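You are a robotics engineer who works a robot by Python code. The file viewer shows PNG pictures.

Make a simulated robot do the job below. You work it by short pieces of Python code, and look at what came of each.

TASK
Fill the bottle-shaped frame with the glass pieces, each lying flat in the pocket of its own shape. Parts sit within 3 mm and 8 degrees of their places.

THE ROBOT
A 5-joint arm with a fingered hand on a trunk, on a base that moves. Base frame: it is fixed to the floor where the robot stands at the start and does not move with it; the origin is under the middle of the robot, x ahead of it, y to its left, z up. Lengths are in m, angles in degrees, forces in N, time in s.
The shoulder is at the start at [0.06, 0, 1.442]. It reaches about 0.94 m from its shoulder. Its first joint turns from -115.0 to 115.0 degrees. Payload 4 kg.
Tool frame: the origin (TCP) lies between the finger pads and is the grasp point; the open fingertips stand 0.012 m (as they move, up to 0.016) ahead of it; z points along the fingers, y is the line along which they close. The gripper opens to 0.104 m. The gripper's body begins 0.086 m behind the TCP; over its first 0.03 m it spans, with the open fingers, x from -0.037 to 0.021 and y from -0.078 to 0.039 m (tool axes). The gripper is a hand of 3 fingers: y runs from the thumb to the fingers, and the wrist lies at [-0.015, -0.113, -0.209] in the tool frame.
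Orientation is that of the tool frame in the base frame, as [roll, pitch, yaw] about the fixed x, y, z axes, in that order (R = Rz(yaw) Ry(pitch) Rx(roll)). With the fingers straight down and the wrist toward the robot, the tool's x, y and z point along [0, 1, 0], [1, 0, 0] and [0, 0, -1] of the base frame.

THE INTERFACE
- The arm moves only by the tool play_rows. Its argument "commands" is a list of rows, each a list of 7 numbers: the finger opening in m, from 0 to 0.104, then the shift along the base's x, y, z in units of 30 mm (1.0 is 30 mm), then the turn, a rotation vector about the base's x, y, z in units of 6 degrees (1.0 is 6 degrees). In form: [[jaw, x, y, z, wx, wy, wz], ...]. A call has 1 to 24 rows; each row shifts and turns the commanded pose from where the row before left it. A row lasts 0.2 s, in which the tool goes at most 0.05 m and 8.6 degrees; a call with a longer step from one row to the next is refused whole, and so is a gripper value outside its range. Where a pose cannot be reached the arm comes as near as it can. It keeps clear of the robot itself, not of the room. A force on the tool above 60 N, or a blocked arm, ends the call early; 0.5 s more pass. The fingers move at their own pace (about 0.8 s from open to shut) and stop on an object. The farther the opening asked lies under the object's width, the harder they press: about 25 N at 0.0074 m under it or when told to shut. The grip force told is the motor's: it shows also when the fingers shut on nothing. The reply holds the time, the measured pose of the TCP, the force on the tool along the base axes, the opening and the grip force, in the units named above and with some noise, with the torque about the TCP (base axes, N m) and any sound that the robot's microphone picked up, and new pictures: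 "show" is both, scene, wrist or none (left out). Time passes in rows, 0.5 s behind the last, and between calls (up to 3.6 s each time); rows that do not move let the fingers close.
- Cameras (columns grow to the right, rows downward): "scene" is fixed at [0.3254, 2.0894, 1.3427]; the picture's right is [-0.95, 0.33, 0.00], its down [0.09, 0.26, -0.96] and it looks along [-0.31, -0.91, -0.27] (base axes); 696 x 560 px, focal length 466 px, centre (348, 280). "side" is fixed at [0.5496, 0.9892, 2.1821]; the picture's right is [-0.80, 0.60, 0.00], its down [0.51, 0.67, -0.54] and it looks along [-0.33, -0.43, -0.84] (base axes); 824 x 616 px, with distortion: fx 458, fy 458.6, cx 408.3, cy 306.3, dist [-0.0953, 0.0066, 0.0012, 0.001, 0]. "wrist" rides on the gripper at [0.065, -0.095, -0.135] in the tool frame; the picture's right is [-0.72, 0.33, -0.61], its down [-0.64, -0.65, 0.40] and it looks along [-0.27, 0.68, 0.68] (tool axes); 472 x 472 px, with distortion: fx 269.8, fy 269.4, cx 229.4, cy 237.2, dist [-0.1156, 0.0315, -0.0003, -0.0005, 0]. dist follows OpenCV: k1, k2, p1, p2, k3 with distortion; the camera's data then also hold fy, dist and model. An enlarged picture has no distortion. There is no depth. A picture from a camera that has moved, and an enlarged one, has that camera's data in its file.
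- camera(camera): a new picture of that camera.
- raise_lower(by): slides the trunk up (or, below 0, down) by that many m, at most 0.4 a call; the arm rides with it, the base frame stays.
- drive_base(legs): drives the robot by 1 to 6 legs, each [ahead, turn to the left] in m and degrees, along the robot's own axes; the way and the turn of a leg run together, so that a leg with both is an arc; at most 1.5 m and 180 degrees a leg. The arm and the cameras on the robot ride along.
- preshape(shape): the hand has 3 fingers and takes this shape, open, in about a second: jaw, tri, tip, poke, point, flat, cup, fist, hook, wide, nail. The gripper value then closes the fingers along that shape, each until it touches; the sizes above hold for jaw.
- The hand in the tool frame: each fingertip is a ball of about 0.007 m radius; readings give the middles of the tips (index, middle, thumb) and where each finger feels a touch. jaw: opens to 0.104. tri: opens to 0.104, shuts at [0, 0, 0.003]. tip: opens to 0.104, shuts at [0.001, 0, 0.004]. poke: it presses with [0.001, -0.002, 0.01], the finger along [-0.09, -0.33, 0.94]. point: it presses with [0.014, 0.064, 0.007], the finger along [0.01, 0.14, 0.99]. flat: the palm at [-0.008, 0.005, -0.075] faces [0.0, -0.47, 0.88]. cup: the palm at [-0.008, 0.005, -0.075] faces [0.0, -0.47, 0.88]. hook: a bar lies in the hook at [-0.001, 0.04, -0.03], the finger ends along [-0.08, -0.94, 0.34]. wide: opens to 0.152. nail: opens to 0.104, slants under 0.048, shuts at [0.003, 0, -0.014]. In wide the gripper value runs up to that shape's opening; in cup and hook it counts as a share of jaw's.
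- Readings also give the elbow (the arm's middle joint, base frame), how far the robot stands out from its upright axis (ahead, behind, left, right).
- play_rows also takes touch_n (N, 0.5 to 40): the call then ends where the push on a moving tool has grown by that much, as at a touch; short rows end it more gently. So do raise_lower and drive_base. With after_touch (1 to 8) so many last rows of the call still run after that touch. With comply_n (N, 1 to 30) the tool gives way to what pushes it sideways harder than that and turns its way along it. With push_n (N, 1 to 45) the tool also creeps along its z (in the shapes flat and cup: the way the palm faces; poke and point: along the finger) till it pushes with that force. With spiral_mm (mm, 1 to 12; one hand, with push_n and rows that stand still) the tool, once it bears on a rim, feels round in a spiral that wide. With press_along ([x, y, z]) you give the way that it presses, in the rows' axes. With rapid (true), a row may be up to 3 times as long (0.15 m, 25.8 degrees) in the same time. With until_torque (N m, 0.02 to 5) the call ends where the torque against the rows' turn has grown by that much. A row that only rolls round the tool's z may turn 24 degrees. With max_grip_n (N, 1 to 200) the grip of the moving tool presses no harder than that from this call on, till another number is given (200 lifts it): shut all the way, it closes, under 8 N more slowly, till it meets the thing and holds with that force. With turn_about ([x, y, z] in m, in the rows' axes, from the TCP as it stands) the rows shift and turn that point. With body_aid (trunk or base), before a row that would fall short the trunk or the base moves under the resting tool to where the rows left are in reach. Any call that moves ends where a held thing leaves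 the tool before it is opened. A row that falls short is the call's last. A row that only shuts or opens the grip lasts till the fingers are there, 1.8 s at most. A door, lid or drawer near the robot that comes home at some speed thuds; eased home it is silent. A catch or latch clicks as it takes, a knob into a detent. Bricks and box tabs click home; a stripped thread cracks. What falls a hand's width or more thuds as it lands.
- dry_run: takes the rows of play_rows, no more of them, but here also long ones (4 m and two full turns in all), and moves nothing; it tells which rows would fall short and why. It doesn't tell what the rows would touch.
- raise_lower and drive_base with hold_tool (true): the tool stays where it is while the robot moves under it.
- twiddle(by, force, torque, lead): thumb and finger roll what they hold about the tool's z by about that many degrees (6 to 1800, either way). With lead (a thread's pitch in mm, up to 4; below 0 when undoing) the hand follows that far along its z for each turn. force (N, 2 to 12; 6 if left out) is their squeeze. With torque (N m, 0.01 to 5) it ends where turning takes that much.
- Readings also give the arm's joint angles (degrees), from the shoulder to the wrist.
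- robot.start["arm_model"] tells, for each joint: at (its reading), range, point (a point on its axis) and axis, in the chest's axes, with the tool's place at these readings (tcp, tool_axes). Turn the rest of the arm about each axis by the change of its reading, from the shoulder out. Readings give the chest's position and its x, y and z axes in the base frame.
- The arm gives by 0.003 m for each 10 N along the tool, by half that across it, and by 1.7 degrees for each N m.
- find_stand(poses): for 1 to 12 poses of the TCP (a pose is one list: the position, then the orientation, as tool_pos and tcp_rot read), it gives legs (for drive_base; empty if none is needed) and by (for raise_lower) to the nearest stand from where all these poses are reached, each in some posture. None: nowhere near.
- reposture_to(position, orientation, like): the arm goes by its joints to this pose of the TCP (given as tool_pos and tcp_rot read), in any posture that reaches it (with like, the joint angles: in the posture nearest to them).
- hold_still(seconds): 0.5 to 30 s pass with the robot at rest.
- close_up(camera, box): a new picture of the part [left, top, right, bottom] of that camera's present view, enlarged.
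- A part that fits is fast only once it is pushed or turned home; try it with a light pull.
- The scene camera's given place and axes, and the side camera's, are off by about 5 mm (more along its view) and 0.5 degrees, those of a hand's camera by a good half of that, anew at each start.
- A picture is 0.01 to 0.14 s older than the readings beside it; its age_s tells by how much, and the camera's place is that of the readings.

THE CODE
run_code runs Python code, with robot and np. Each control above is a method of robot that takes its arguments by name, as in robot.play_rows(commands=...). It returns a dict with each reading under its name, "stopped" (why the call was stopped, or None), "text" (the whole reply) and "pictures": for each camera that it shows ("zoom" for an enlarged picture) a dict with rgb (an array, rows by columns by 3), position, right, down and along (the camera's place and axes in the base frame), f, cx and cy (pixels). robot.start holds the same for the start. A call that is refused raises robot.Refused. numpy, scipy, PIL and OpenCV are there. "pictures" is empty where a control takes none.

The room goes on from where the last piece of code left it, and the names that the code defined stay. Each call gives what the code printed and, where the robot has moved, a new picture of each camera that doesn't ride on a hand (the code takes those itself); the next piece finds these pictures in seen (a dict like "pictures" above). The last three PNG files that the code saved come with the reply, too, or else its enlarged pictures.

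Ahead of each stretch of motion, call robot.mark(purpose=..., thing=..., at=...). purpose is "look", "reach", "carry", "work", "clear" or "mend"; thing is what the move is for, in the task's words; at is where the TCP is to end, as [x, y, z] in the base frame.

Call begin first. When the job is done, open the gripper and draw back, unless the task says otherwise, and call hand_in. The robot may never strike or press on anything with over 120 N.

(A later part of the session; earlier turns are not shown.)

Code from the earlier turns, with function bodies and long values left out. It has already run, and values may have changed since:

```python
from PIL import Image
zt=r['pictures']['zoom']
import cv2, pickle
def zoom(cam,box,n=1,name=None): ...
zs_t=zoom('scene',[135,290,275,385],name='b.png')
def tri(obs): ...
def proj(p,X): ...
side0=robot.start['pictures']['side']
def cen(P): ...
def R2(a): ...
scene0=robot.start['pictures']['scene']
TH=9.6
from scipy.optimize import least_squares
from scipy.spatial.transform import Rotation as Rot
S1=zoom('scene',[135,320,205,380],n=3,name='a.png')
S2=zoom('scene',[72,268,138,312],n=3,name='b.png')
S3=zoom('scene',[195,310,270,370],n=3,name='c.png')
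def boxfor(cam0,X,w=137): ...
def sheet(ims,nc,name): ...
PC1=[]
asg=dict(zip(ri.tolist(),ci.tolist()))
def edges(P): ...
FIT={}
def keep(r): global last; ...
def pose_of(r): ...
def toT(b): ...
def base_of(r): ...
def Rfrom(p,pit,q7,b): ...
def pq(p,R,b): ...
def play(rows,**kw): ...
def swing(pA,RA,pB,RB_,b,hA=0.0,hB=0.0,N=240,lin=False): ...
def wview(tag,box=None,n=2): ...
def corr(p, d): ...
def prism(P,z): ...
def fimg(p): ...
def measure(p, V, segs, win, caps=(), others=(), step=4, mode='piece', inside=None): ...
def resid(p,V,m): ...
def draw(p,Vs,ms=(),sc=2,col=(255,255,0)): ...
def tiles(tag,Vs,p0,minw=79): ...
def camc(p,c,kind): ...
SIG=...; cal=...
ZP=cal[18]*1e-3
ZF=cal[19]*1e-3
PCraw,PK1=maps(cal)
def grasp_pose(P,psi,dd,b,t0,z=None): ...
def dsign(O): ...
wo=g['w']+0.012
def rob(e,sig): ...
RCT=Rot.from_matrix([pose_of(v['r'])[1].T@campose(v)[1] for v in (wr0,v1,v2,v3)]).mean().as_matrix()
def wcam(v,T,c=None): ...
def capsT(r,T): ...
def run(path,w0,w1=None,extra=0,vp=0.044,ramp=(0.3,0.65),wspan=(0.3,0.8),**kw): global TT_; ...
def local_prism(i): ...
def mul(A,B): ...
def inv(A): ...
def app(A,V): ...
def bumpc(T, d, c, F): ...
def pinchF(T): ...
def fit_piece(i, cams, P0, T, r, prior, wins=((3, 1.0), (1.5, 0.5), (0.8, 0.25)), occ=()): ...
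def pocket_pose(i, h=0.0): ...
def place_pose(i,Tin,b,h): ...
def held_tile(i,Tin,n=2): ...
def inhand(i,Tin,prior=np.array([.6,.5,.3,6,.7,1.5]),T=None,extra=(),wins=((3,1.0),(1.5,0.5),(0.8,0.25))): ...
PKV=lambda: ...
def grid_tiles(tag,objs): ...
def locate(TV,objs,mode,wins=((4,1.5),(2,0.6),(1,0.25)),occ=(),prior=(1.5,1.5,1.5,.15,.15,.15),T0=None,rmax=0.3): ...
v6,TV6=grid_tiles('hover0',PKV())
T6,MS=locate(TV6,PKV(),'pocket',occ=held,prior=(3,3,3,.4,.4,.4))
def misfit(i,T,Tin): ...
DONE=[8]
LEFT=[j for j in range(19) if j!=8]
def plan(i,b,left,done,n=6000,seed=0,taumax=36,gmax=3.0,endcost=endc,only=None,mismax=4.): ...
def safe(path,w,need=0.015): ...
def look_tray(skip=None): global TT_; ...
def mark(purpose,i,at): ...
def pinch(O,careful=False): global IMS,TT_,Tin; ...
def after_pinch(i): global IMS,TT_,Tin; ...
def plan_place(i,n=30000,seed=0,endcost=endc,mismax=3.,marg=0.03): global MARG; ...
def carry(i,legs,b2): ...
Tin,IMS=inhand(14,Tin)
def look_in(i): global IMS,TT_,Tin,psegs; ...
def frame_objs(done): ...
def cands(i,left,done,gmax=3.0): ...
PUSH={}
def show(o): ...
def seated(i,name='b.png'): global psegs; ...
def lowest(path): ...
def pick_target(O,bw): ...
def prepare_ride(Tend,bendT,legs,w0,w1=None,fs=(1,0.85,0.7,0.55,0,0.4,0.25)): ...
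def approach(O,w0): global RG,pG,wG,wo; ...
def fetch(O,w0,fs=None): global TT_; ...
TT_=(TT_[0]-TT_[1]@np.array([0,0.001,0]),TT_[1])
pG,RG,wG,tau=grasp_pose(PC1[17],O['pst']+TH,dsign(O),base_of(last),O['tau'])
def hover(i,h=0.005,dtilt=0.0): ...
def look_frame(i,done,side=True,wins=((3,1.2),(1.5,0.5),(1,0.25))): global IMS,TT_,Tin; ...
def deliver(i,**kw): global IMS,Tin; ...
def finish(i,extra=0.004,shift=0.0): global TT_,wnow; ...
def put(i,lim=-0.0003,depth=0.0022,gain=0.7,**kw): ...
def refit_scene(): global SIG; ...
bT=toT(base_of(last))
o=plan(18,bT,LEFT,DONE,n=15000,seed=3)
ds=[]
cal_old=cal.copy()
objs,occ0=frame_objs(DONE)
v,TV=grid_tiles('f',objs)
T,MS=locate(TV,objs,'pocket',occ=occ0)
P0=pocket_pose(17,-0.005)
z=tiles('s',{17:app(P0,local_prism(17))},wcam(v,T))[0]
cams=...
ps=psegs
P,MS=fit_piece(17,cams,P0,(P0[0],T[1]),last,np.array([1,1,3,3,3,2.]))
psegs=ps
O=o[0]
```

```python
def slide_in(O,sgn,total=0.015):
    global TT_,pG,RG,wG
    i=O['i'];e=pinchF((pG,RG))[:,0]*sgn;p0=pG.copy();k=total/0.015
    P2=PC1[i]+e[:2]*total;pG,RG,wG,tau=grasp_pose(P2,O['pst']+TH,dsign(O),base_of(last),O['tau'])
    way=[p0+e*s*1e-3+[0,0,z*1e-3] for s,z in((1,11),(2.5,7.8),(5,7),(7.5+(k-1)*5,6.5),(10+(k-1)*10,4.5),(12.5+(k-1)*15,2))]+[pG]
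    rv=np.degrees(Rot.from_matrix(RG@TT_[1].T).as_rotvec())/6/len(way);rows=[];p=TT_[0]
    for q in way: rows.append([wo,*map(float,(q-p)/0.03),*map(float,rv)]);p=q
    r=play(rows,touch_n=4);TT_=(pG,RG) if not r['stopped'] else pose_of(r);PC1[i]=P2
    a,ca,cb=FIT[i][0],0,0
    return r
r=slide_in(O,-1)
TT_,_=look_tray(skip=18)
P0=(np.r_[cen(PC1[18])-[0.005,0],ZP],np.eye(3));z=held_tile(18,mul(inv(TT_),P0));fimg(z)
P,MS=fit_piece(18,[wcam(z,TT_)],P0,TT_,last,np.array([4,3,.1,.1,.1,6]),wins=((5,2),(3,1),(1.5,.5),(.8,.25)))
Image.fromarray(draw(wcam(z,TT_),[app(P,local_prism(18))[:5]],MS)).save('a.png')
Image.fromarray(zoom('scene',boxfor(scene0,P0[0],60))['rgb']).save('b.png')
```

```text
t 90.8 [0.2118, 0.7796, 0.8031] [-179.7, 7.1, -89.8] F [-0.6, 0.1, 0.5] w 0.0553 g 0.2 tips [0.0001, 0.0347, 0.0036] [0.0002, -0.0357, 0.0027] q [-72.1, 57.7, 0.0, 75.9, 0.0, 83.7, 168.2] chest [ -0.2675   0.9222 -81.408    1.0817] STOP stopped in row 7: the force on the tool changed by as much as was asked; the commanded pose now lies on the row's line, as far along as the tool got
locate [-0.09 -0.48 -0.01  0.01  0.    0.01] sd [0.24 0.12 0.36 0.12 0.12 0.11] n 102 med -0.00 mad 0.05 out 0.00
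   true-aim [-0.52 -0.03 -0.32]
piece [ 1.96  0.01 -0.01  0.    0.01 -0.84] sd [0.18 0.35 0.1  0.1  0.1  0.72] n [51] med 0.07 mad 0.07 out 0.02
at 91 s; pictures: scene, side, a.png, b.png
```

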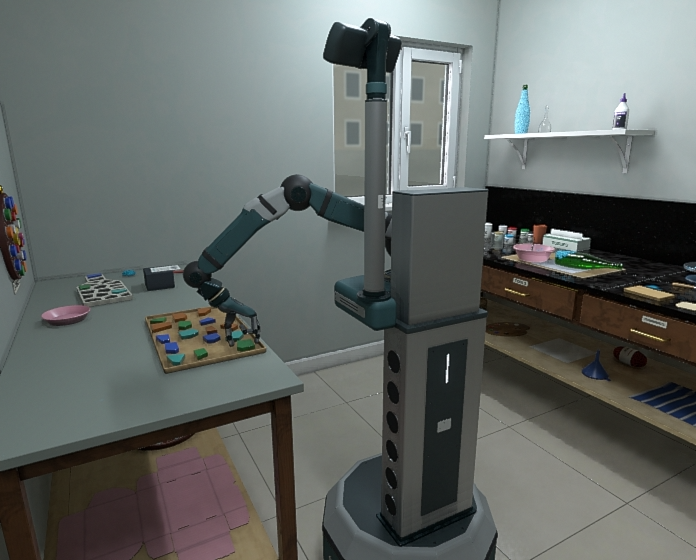

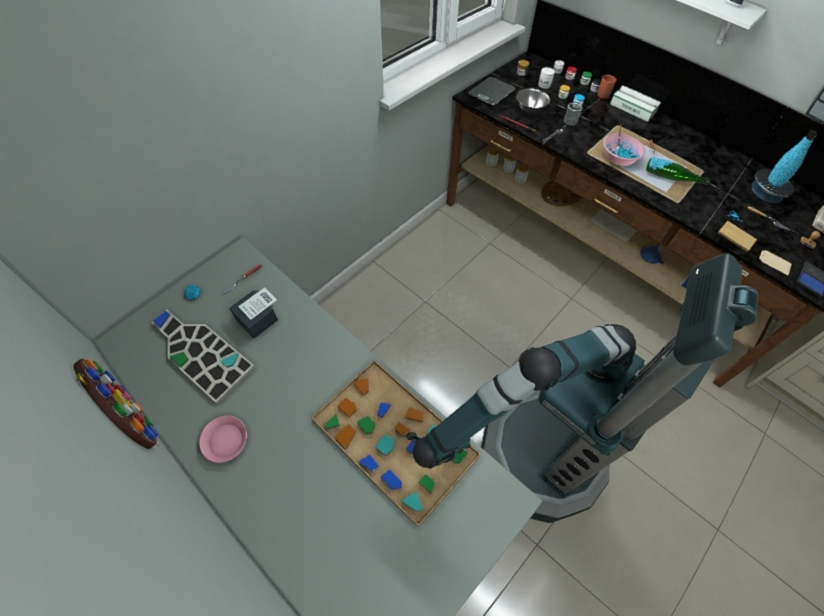

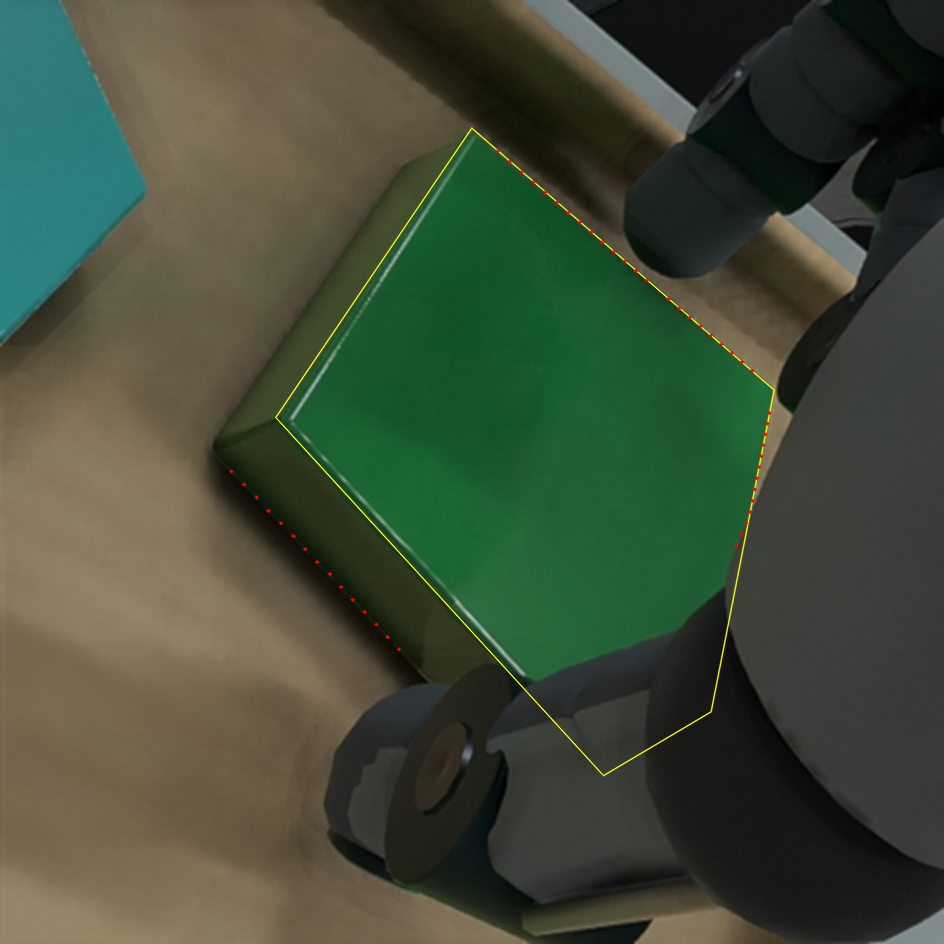

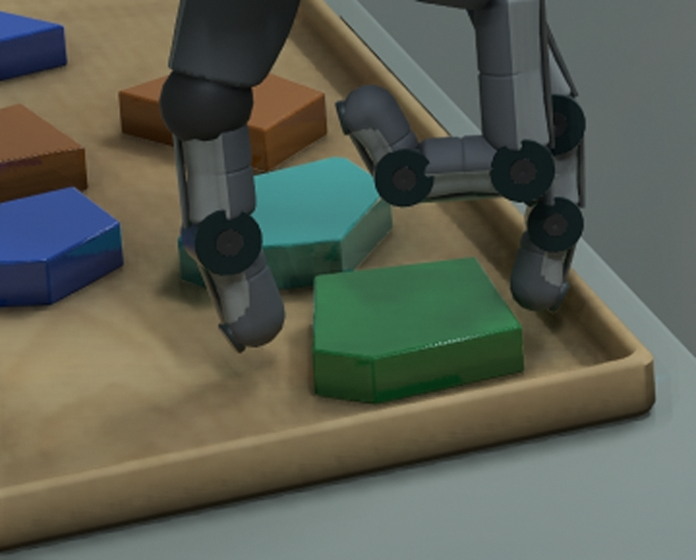

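```python
def set_piece(i,P):
    # the piece now lies at pose P (from its local axes)
    a=np.degrees(np.arctan2(P[1][1,0],P[1][0,0]));PC1[i]=(PC1[i]-cen(PC1[i]))@R2(a).T+P[0][:2];FIT[i]=np.r_[FIT[i][0]-a,FIT[i][1:]]
set_piece(18,P)
e=pinchF(TT_)[:2,0];PC1[18]=PC1[18]-e*0.0038
pG,RG,wG,tau=grasp_pose(PC1[18],O['pst']+TH,dsign(O),base_of(last),O['tau']);print((pG-TT_[0])*1e3)
pinch(O)
```

```text
[ 1.0396 -1.0319 -2.95  ]
t 92.3 [0.2112, 0.7783, 0.8001] [-179.9, 7.0, -90.2] F [0.0, -0.2, -0.2] w 0.042 g 8.2 tips [-0.0001, 0.0282, 0.0045] [0.0002, -0.0288, 0.0026] q [-72.0, 58.3, 0.0, 75.3, 0.0, 84.0, 168.4] chest [ -0.2677   0.9222 -81.408    1.0817] 
   touch [[-0.0004, 0.0241, 0.0045], None, [-0.0003, -0.0239, 0.0036]]
locate [ 0.49 -0.27  0.22  0.    0.    0.02] sd [0.25 0.11 0.35 0.12 0.12 0.11] n 103 med 0.00 mad 0.05 out 0.00
   true-aim [-0.94 -0.08  0.1 ]
piece [ 1.09  0.1  -0.02  0.01  0.07  0.47] sd [0.22 0.76 0.24 0.49 0.37 0.71] n [33, 4] med 0.08 mad 0.08 out 0.05
   pinch height over underside 10.8
at 92 s; pictures: scene, side, a.png
```

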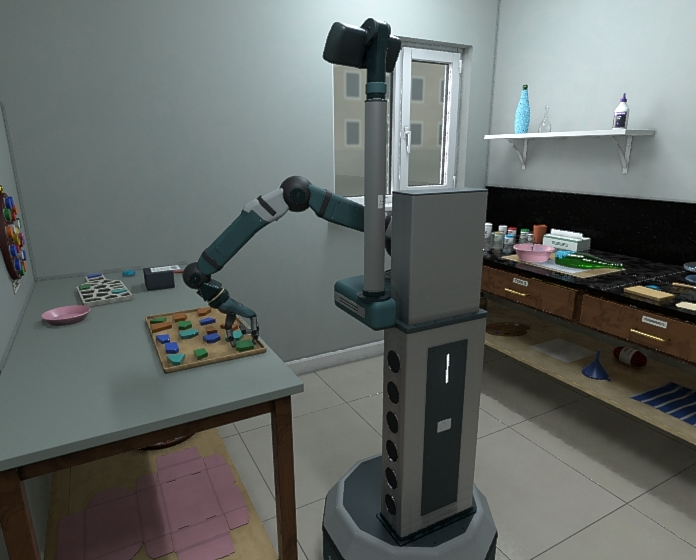

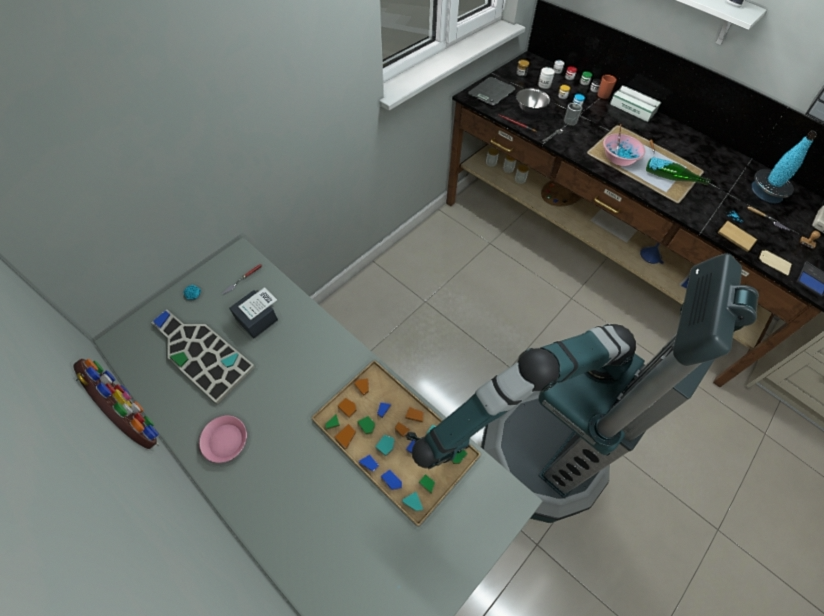

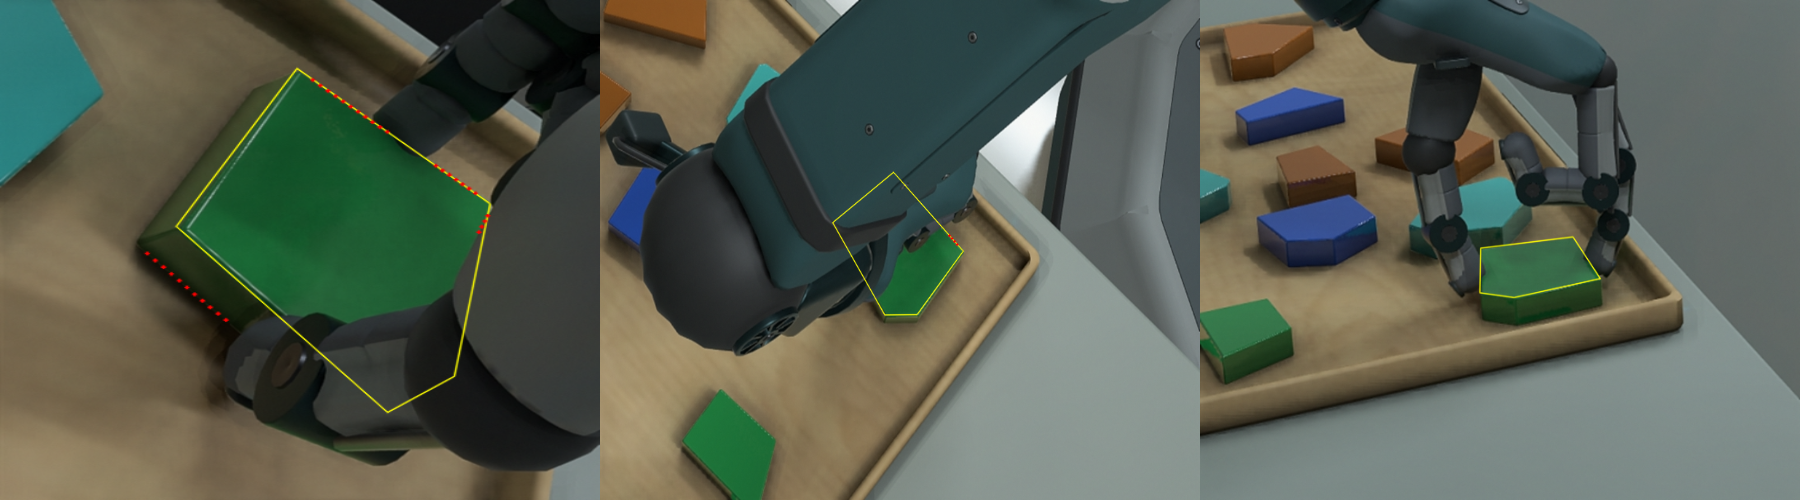

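```python
def psegs(p,V,bottom=True):
    n=len(V)//2;S=[];up=V[0]-V[n];up/=np.linalg.norm(up)
    for k in range(n):
        k2=(k+1)%n;N=np.cross(V[k2]-V[k],up);N/=np.linalg.norm(N);d=np.array(p['position'])-(V[k]+V[k2])/2;cs=N@d/np.linalg.norm(d)
        if cs<0.36: S.append((k,k2))
        elif bottom: S.append((n+k,n+k2))
    return S
after_pinch(18)
def deliver(i,h=0.0045,**kw):
    global Tin,IMS,AIM
    legs,b2=plan_place(i,**kw);carry(i,legs,b2)
    try: look_frame(i,DONE,side=False,wins=((4,1.5),(2,0.6),(1,0.25)))
    except Exception as ex: print('no frame in view',ex);Tin,IMS=inhand(i,Tin)
    hover(i,h);AIM=TT_;return look_frame(i,DONE)
def insert(i,gain=0.7,depth=0.0026):
    global TT_,Tin
    P=mul(TT_,Tin);V=app(P,local_prism(i));n=len(V)//2;Pp=pocket_pose(i);off=V[n:].mean(0)-app(Pp,local_prism(i))[n:].mean(0)
    tr=TT_[0]-AIM[0];cm=off-0.6*tr      # where the commanded pose probably lies
    dz=cm[2]+depth;lat=-(0.5*off+0.5*cm)[:2];k=int(np.ceil(dz/0.0015));print('insert lat',(lat*1e3).round(2),'dz %.1f'%(dz*1e3))
    rows=[[0.0,*(map(float,lat/0.03) if j==0 else (0,0)),float(-dz/k/0.03),0,0,0] for j in range(k)]+[[0.0,0,0,0,0,0,0]]
    r=play(rows,touch_n=2.5);TT_=(TT_[0]+np.r_[lat,-dz],TT_[1])
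    return look_in(i)
g_,low=deliver(18)
```

```text
locate [ 0.4  -0.26  0.15 -0.   -0.01  0.02] sd [0.23 0.11 0.34 0.12 0.12 0.11] n 140 med -0.03 mad 0.06 out 0.00
   true-aim [-0.09  0.02 -0.07]
piece [ 1.23 -0.51 -0.14 -0.04  0.03  0.76] sd [0.19 0.14 0.21 0.44 0.36 0.46] n [54, 38] med -0.03 mad 0.10 out 0.01
   pinch height over underside 10.9
place plan cost 4.4 az -9.7 rho 0.67 mis 0.1 [[0.857, 11.619]] [ -0.039   0.101 -79.389] clear 0.052
ride f 0.85 z 0.878 box 0.10 wall 0.21
   q min [-72.  49.  52.  40.  15.] max [-67.  62.  76.  86. 169.] box 0.618 wall 0.331 every row is in reach
t 97.7 [0.463, 0.7222, 0.881] [-168.8, -6.9, 63.2] F [1.5, -0.4, -0.9] w 0.0403 g 7.9 tips [-0.0001, 0.0282, 0.0045] [0.0014, -0.0283, 0.0036] q [-68.5, 61.2, 0.0, 52.4, 0.0, 39.8, 15.5] chest [ -0.2676   0.9222 -81.408    1.0817] 
   read-aim [ 1.35 -0.26  3.  ] [-0.06 -0.36  0.  ]
t 102.3 [0.7072, 0.0498, 0.8789] [-168.8, -6.9, 75.4] F [-0.3, 0.5, -1.1] w 0.0409 g 7.9 tips [-0.0001, 0.0282, 0.0045] [0.0, -0.0278, 0.0028] q [-68.4, 61.2, 0.0, 52.4, 0.0, 39.8, 15.5] chest [ -0.0482   0.0897 -69.1019   1.0816] 
   landed [ -0.033   0.096 -78.702] error [ 6. -5.] 0.7 clear 0.046
locate [-0.27  0.24 -0.2  -0.1  -0.   -0.02] sd [0.17 0.1  0.12 0.06 0.11 0.03] n 832 med -0.04 mad 0.07 out 0.00
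   true-aim [-0.85  0.09  0.97] [-0.1 -0.   0. ]
piece [ 0.1   0.19 -0.02  0.76  0.22  0.11] sd [0.23 0.2  0.19 0.91 0.55 0.58] n [52] med 0.03 mad 0.06 out 0.04
   off [-42.51  12.01  66.16] rot [ 15.11  10.79 -23.32] gaps [-46.56  -7.92  21.48  29.5  -19.97] low 56.0
tilt 1.0 [-69.  69.  51.  23. -11.]
   q min [-69.  60.  51.  23. -11.] max [-69.  69.  53.  40.  16.] box 0.110 wall 0.156 every row is in reach
t 104.1 [0.7458, 0.043, 0.8187] [179.9, 6.7, 98.7] F [1.3, 0.7, -0.3] w 0.0413 g 8.3 tips [-0.0001, 0.0282, 0.0045] [0.0008, -0.0286, 0.0032] q [-69.1, 69.0, 0.0, 50.1, 0.0, 23.3, -10.9] chest [ -0.0482   0.0896 -69.1221   1.0816] 
   read-aim [0.9  0.08 1.01] [-0.    0.15 -0.15]
locate [-0.44 -1.04 -0.74 -0.05 -0.   -0.03] sd [0.06 0.05 0.12 0.05 0.1  0.03] n 783 med -0.06 mad 0.07 out 0.01
   true-aim [-0.27 -0.95 -0.33] [-0.04  0.17 -0.23]
piece [ 0.33  0.25 -0.08  0.78  0.34 -0.94] sd [0.18 0.18 0.17 0.68 0.48 0.52] n [54, 45] med 0.12 mad 0.17 out 0.02
   off [-0.21 -0.45  3.99] rot [ 1.64  0.76 -1.17] gaps [0.35 0.33 0.18 0.73 1.06] low 3.2
at 104 s; pictures: scene, side, a.png
```

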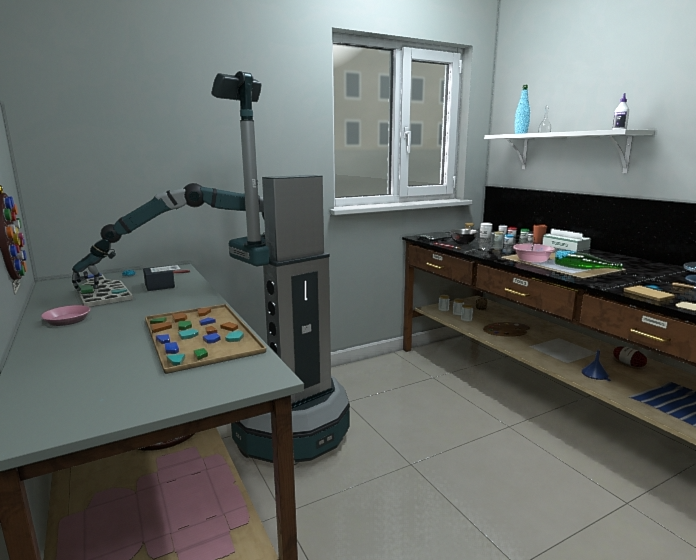

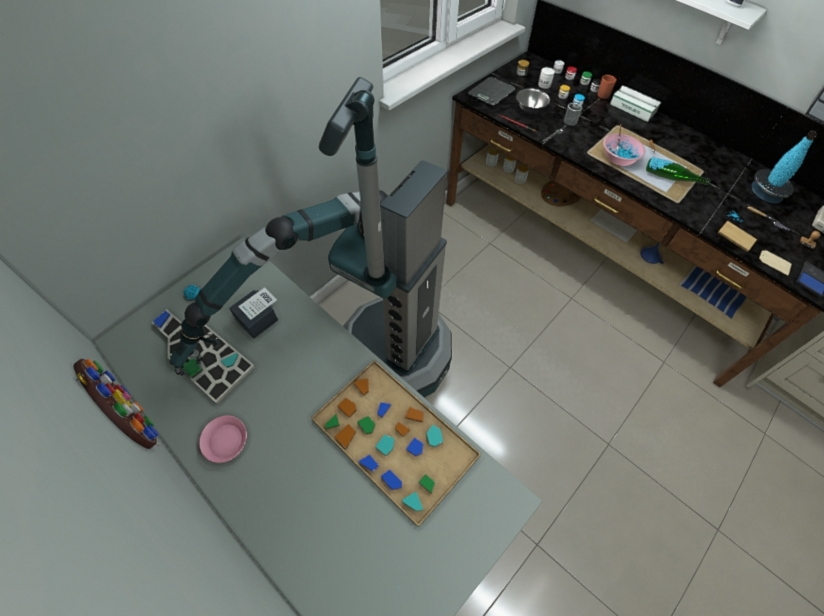

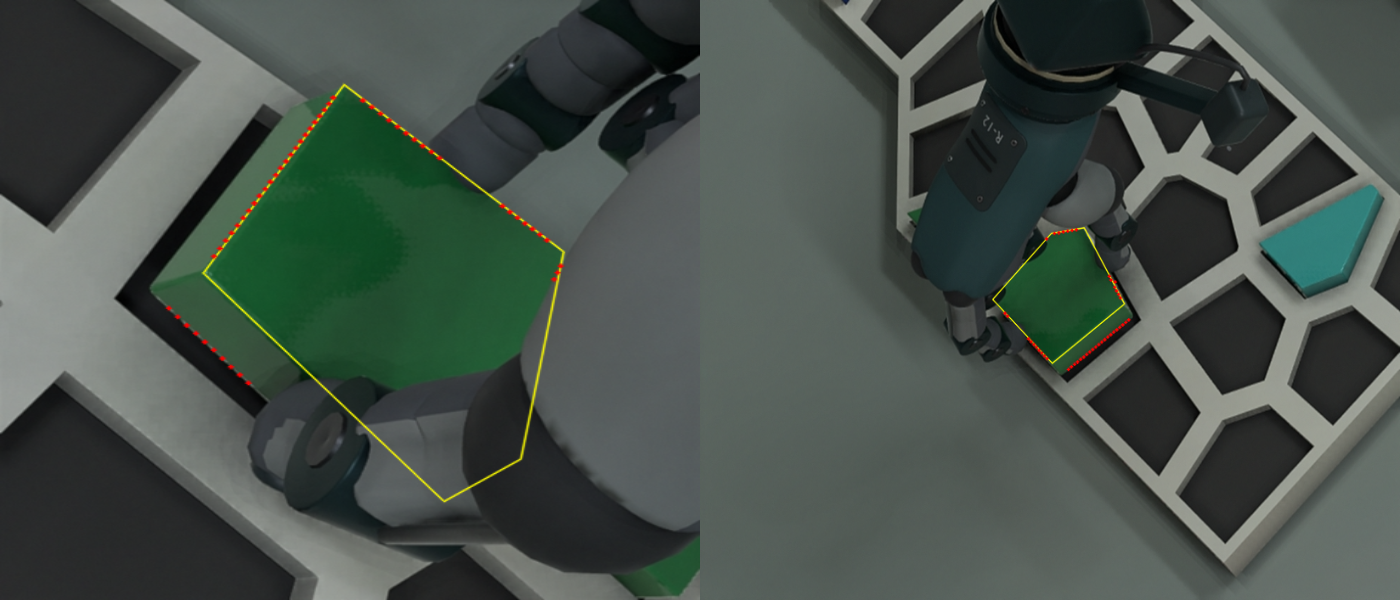

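```python
def insert(i,gain=0.7,depth=0.0024,bias=0.0):
    global TT_,Tin
    Tp,tl=place_pose(i,Tin,base_of(last),-depth);tr=TT_[0]-AIM[0];C=TT_[0]-tr*[0.3,0.3,0.6]
    d=Tp[0]+pinchF(Tp)[:,0]*bias-C;rv=np.degrees(Rot.from_matrix(Tp[1]@TT_[1].T).as_rotvec())
    if np.linalg.norm(rv)<0.7:
        rv*=0;P=mul(TT_,Tin);n=len(PC1[i]);off=app(P,local_prism(i))[n:].mean(0)-app(pocket_pose(i,-depth),local_prism(i))[n:].mean(0);d=-off+(TT_[0]-C)+pinchF(Tp)[:,0]*bias
    k=int(np.ceil(-d[2]/0.0016));print('insert',(d*1e3).round(2),rv.round(2),'tilt %.1f'%tl)
    big=np.linalg.norm(d[:2])>0.0009 or np.linalg.norm(rv)>0
    rows=[[0.0,*map(float,d[:2]/0.03),0.0 if big else float(d[2]/k/0.03),*map(float,rv/6)]]+[[0.0,0,0,float(d[2]/k/0.03),0,0,0]]*(k if big else k-1)+[[0.0,0,0,0,0,0,0]]
    r=play(rows,touch_n=2.5);TT_=(C+d,Tp[1])
    return look_in(i)
def look_in(i):
    global TT_,Tin,IMS,psegs,GAP
    objs,occ0=frame_objs(DONE);v,TV=grid_tiles('f',objs)
    T,MS=locate(TV,objs,'pocket',occ=lambda T:occ0+[app(mul(T,Tin),local_prism(i))],prior=(2,2,2,.15,.15,.15),wins=((3,1.2),(1.5,0.5),(1,0.25)));TT_=T
    z=held_tile(i,Tin);fimg(z);s_=zoom('side',boxfor(side0,T[0],100));fimg(s_);cams=[wcam(z,T),camc(s_,cal,'side')]
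    ps=psegs;psegs=lambda p,V,bottom=True:ps(p,V,False)
    try: P,MS=fit_piece(i,cams,mul(T,Tin),T,last,np.array([.4,.3,.25,2,.6,.8]),wins=((2,0.7),(0.8,0.25)))
    finally: psegs=ps
    V=app(P,local_prism(i));n=len(V)//2;IMS=[draw(pp,[V[:n]],[m],sc=1) for pp,m in zip(cams,MS)];GAP,low=misfit(i,T,mul(inv(T),P))
    return V[n:,2].max()-ZF
def put(i,lim=-0.0002,depth=0.0024,bias=0.0,**kw):
    hi=insert(i,depth=depth,bias=bias);print('highest corner %.1f gap %.2f'%(hi*1e3,GAP*1e3));sheet([cv2.resize(x,(700,600)) for x in IMS],2,'a.png')
    if hi<lim and GAP>-0.0004 or hi<0.0008 and GAP>0.0003: finish(i,**kw)
    else: print('NOT RELEASED')
put(18)
```

```text
insert [-0.12  0.4  -6.68] [-0.66 -0.6   1.17] tilt 1.0
t 105.7 [0.7463, 0.044, 0.8131] [179.5, 7.5, 99.8] F [-0.4, 0.5, 1.1] w 0.0413 g 7.8 tips [-0.0001, 0.0282, 0.0045] [0.0008, -0.0286, 0.0032] q [-69.2, 69.4, 0.0, 50.4, 0.0, 22.1, -12.2] chest [ -0.0484   0.0896 -69.12     1.0816] 
locate [-0.77 -1.02 -0.11 -0.09 -0.02 -0.02] sd [0.06 0.06 0.11 0.05 0.09 0.03] n 776 med -0.06 mad 0.07 out 0.01
piece [-0.02 -0.01 -0.04 -0.74  0.11  0.12] sd [0.16 0.17 0.2  0.6  0.48 0.44] n [44, 19] med 0.01 mad 0.03 out 0.02
   off [ 0.72 -0.12 -0.91] rot [0.08 0.19 0.11] gaps [1.63 1.17 0.58 0.28 1.15] low -1.0
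highest corner -0.8 gap 0.28
t 108.1 [0.7451, 0.0432, 0.8784] [179.5, 7.6, 99.7] F [-0.1, 0.2, -0.9] w 0.0504 g 0.1 tips [0.0008, 0.0335, 0.0045] [0.0, -0.0328, 0.0031] q [-69.2, 62.9, 0.0, 52.0, 0.0, 27.0, -12.3] chest [ -0.0482   0.0895 -69.12     1.0816] 
seated? shift [0.7 0.2 2.3] tilt [-4.  -1.   0.8] [77, 28]
at 108 s; pictures: scene, side, a.png, b.png
```

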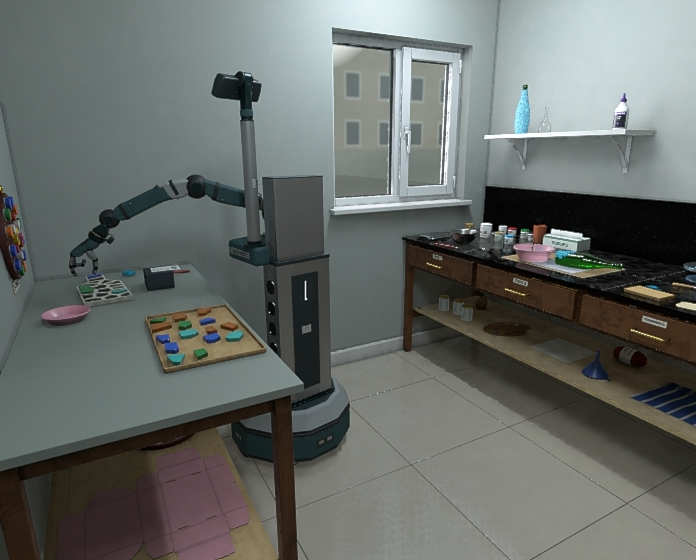

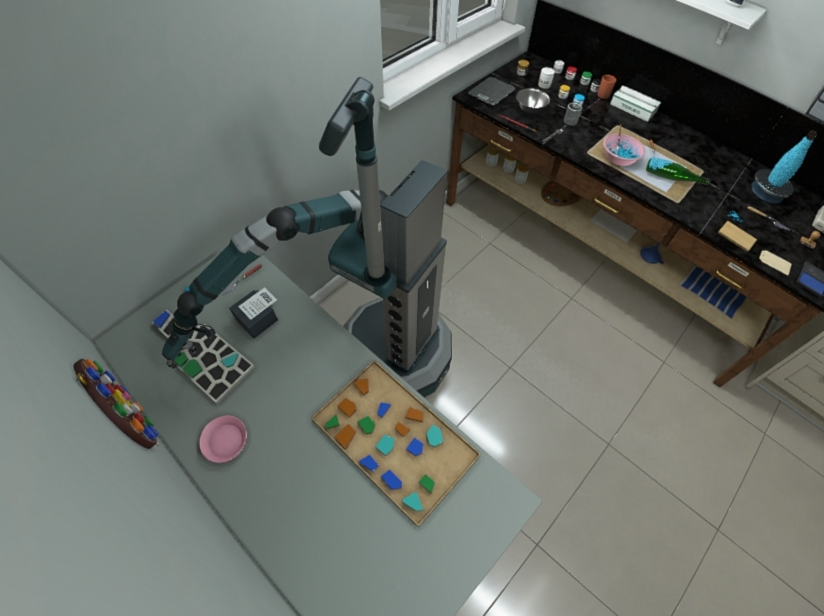

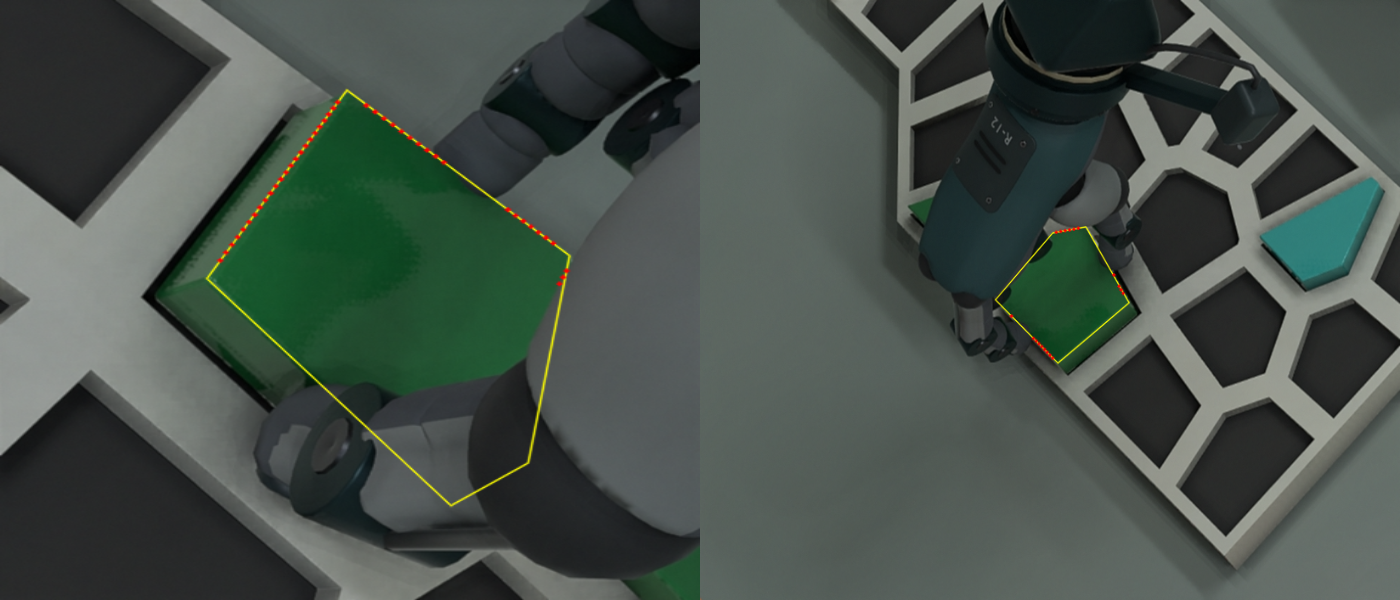

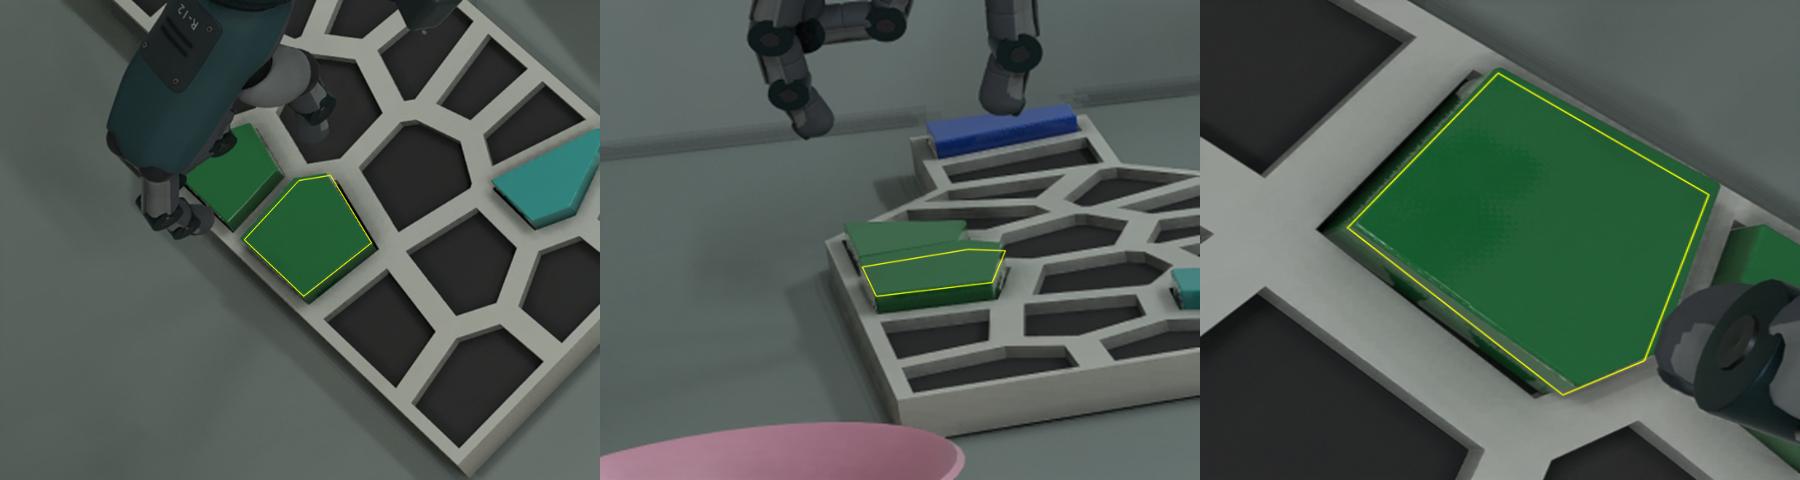

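```python
def survey(i,P0=None,name='a.png'):
    global psegs,TT_
    objs,occ0=frame_objs([j for j in DONE if j!=i]+[i]);v,TV=grid_tiles('f',objs)
    T,MS=locate(TV,objs,'pocket',occ=occ0);TT_=T
    P0=P0 or pocket_pose(i,-0.003);z=tiles('s',{i:app(P0,local_prism(i))},wcam(v,T))
    cams=[wcam(x,T) for x in z if fimg(x) is not None]+[camc(zoom('side',boxfor(side0,P0[0],60),n=2),cal,'side'),camc(zoom('scene',boxfor(scene0,P0[0],45),n=2),cal,'scene')]
    for c_ in cams: fimg(c_)
    VL=local_prism(i);caps=capsT(last,T);d=np.zeros(6)
    for winmm,sig in((3,1),(1.5,0.4),(1,0.25)):
        V=app(bumpc(P0,d,P0[0],np.eye(3)),VL);MS=[measure(pp,V,psegs(pp,V,False),max(2,winmm*1e-3*pp['f']/np.linalg.norm(V[0]-pp['position'])),caps) for pp in cams]
        raw=lambda d:np.concatenate([resid(pp,app(bumpc(P0,d,P0[0],np.eye(3)),VL),m) for pp,m in zip(cams,MS) if len(m)])
        d=least_squares(lambda d:np.r_[rob(raw(d),sig),d/[2,2,3,6,6,3]],d).x
    P=bumpc(P0,d,P0[0],np.eye(3));V=app(P,VL);n=len(V)//2
    misfit(i,P,(np.zeros(3),np.eye(3)));print('underside heights',((V[n:,2]-ZF)*1e3).round(1),'\ncorners',((V[n:,:2]-cen(PK1[asg[i]]))*1e3).round(0).tolist(),'mad %.2f'%np.median(np.abs(raw(d))))
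    sheet([cv2.resize(draw(pp,[V[:n]],[m],sc=1),(640,540)) for pp,m in zip(cams,MS)],3,name);return P
P18=survey(18)
```

```text
locate [-0.22 -1.02 -0.7  -0.07 -0.04  0.01] sd [0.14 0.08 0.14 0.05 0.1  0.03] n 789 med -0.03 mad 0.06 out 0.01
   off [ 0.98 -0.98 -2.78] rot [-4.07 -1.05  1.  ] gaps [ 1.4   0.42 -0.47 -0.07  1.78] low -5.2
underside heights [-5.2 -1.7 -0.9 -1.2 -4.9] 
corners [[-24.0, 23.0], [-20.0, -25.0], [-5.0, -32.0], [30.0, -18.0], [16.0, 30.0]] mad 0.09
at 108 s; pictures: a.png
```

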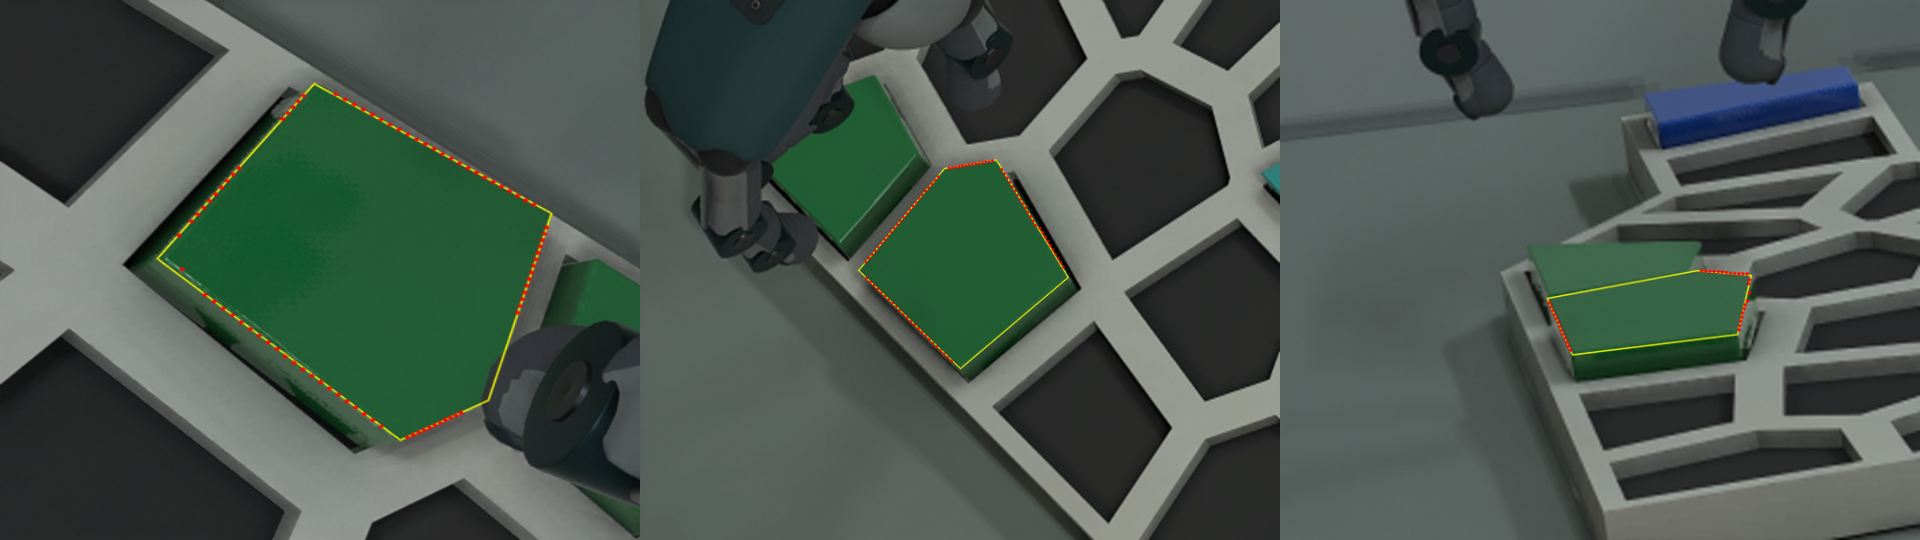

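```python
def tip_pose(X,k=0):
    b=base_of(last);q=pq(*TT_,b);f=np.array(last['fingertips'][k]);p=X.copy()
    for _ in range(4): R=Rfrom(p,*q,b);p=X-R@f
    return p,R
V=app(P18,local_prism(18));A_,B_=V[2],V[3];mid=A_*0.5+B_*0.5;nrm=np.cross(B_-A_,[0,0,1]);nrm/=np.linalg.norm(nrm)
dirp=np.array([-0.55,0.835,0]);X0=mid+nrm*0.0059-dirp*0.0032;X0[2]=mid[2]+0.0038;print(mid,(mid[2]-ZF)*1e3,nrm)
Tn=tip_pose(X0);mark('mend',18,Tn[0])
path=swing(*TT_,Tn[0]+[0,0,0.002],Tn[1],base_of(last),hA=-0.01,hB=0.025);safe(path,wnow);run(path,wnow,vp=0.025,extra=2)
objs,occ0=frame_objs(DONE);v,TV=grid_tiles('f',objs);T,MS=locate(TV,objs,'pocket',occ=occ0);print((T[0]-TT_[0])*1e3);TT_=(0.5*T[0]+0.5*TT_[0],T[1])
Image.fromarray(wview('x',[150,150,350,350])['rgb']).save('a.png');Image.fromarray(zoom('scene',boxfor(scene0,mid,45))['rgb']).save('b.png')
```

```text
[0.7577 0.0172 0.8098] 10.902369165176061 [ 0.3716 -0.9284  0.    ]
   q min [-69.  63.  52.  18. -12.] max [-66.  65.  59.  27. -12.] box 0.091 wall 0.157 every row is in reach
t 109.9 [0.7295, 0.0052, 0.8197] [179.6, 7.6, 97.1] F [0.0, 0.0, -0.1] w 0.0504 g 0.0 tips [0.0008, 0.0335, 0.0045] [0.0, -0.0328, 0.0031] q [-66.4, 65.1, 0.0, 57.9, 0.0, 19.0, -12.3] chest [ -0.0482   0.0895 -69.12     1.0816] 
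   read-aim [ 1.15  0.47 -0.11] [-0.08  0.12  0.12]
locate [-0.32 -0.65  0.   -0.06 -0.03 -0.04] sd [0.06 0.05 0.08 0.04 0.08 0.03] n 805 med -0.04 mad 0.07 out 0.01
[ 0.5915  0.2838 -0.5227]
at 110 s; pictures: scene, side, a.png, b.png
```

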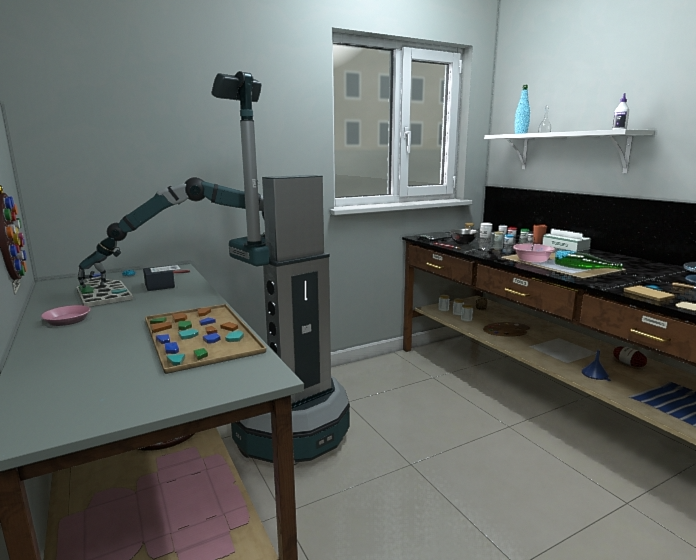

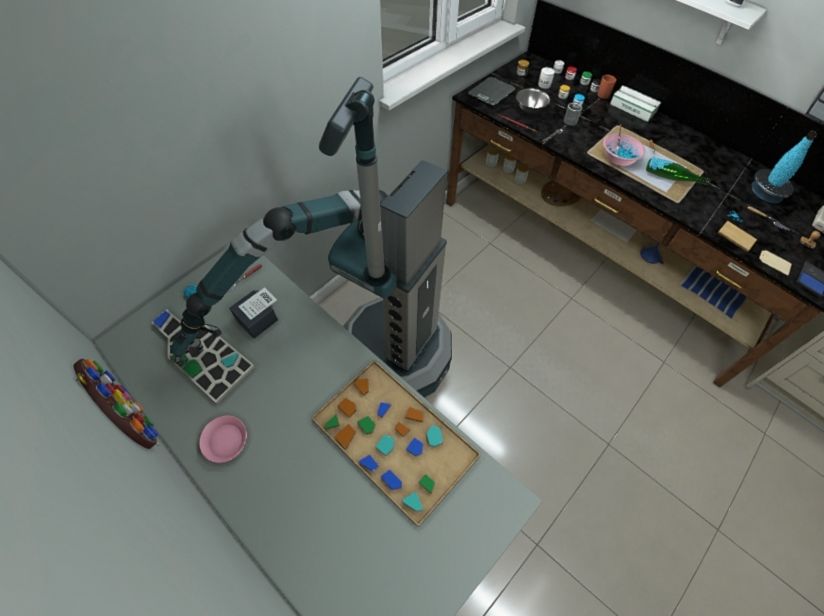

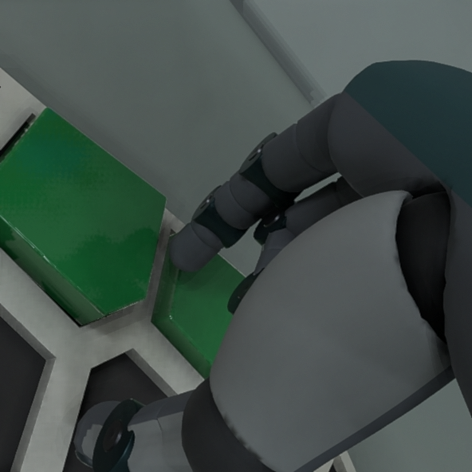

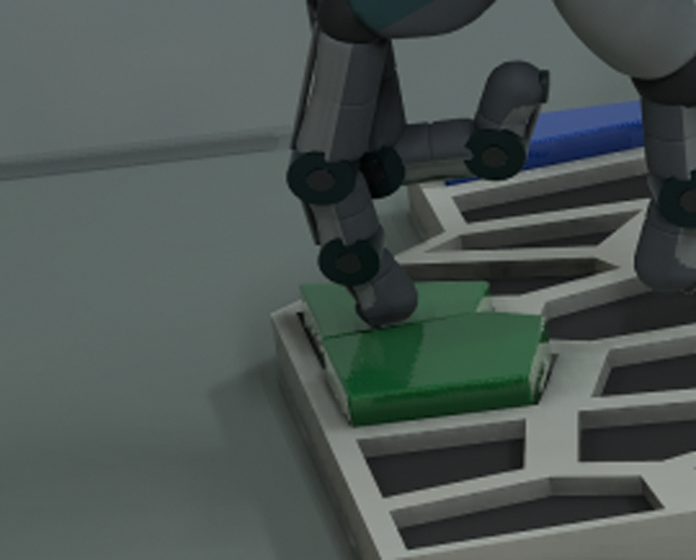

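```python
d0=Tn[0]-TT_[0]
rows=[[wnow,*map(float,d0/0.03),0,0,0]]+[[wnow,*map(float,dirp*0.0015/0.03),0,0,0]]*4+[[wnow,0,0,0,0,0,0]]*2
r=play(rows,touch_n=3);TT_=(Tn[0]+dirp*0.006,TT_[1]);print(r.get('touch'))
P18=survey(18)
```

```text
t 111.5 [0.7258, 0.011, 0.8188] [179.6, 7.5, 97.1] F [0.7, 1.0, 0.1] w 0.0504 g 0.1 tips [0.0008, 0.0335, 0.0045] [0.0, -0.0328, 0.0031] q [-66.8, 64.5, 0.0, 59.3, 0.0, 18.1, -12.1] chest [ -0.0482   0.0895 -69.1221   1.0816] 
None
locate [-0.11 -0.03 -0.24 -0.04 -0.03 -0.02] sd [0.06 0.05 0.08 0.04 0.08 0.03] n 845 med -0.05 mad 0.07 out 0.00
   off [ 0.67 -0.09 -4.59] rot [-0.35 -0.02  0.8 ] gaps [1.23 1.07 0.45 0.06 0.85] low -4.8
underside heights [-4.8 -4.5 -4.4 -4.5 -4.8] 
corners [[-24.0, 24.0], [-21.0, -24.0], [-6.0, -31.0], [30.0, -17.0], [16.0, 31.0]] mad 0.07
at 112 s; pictures: scene, side, a.png
```

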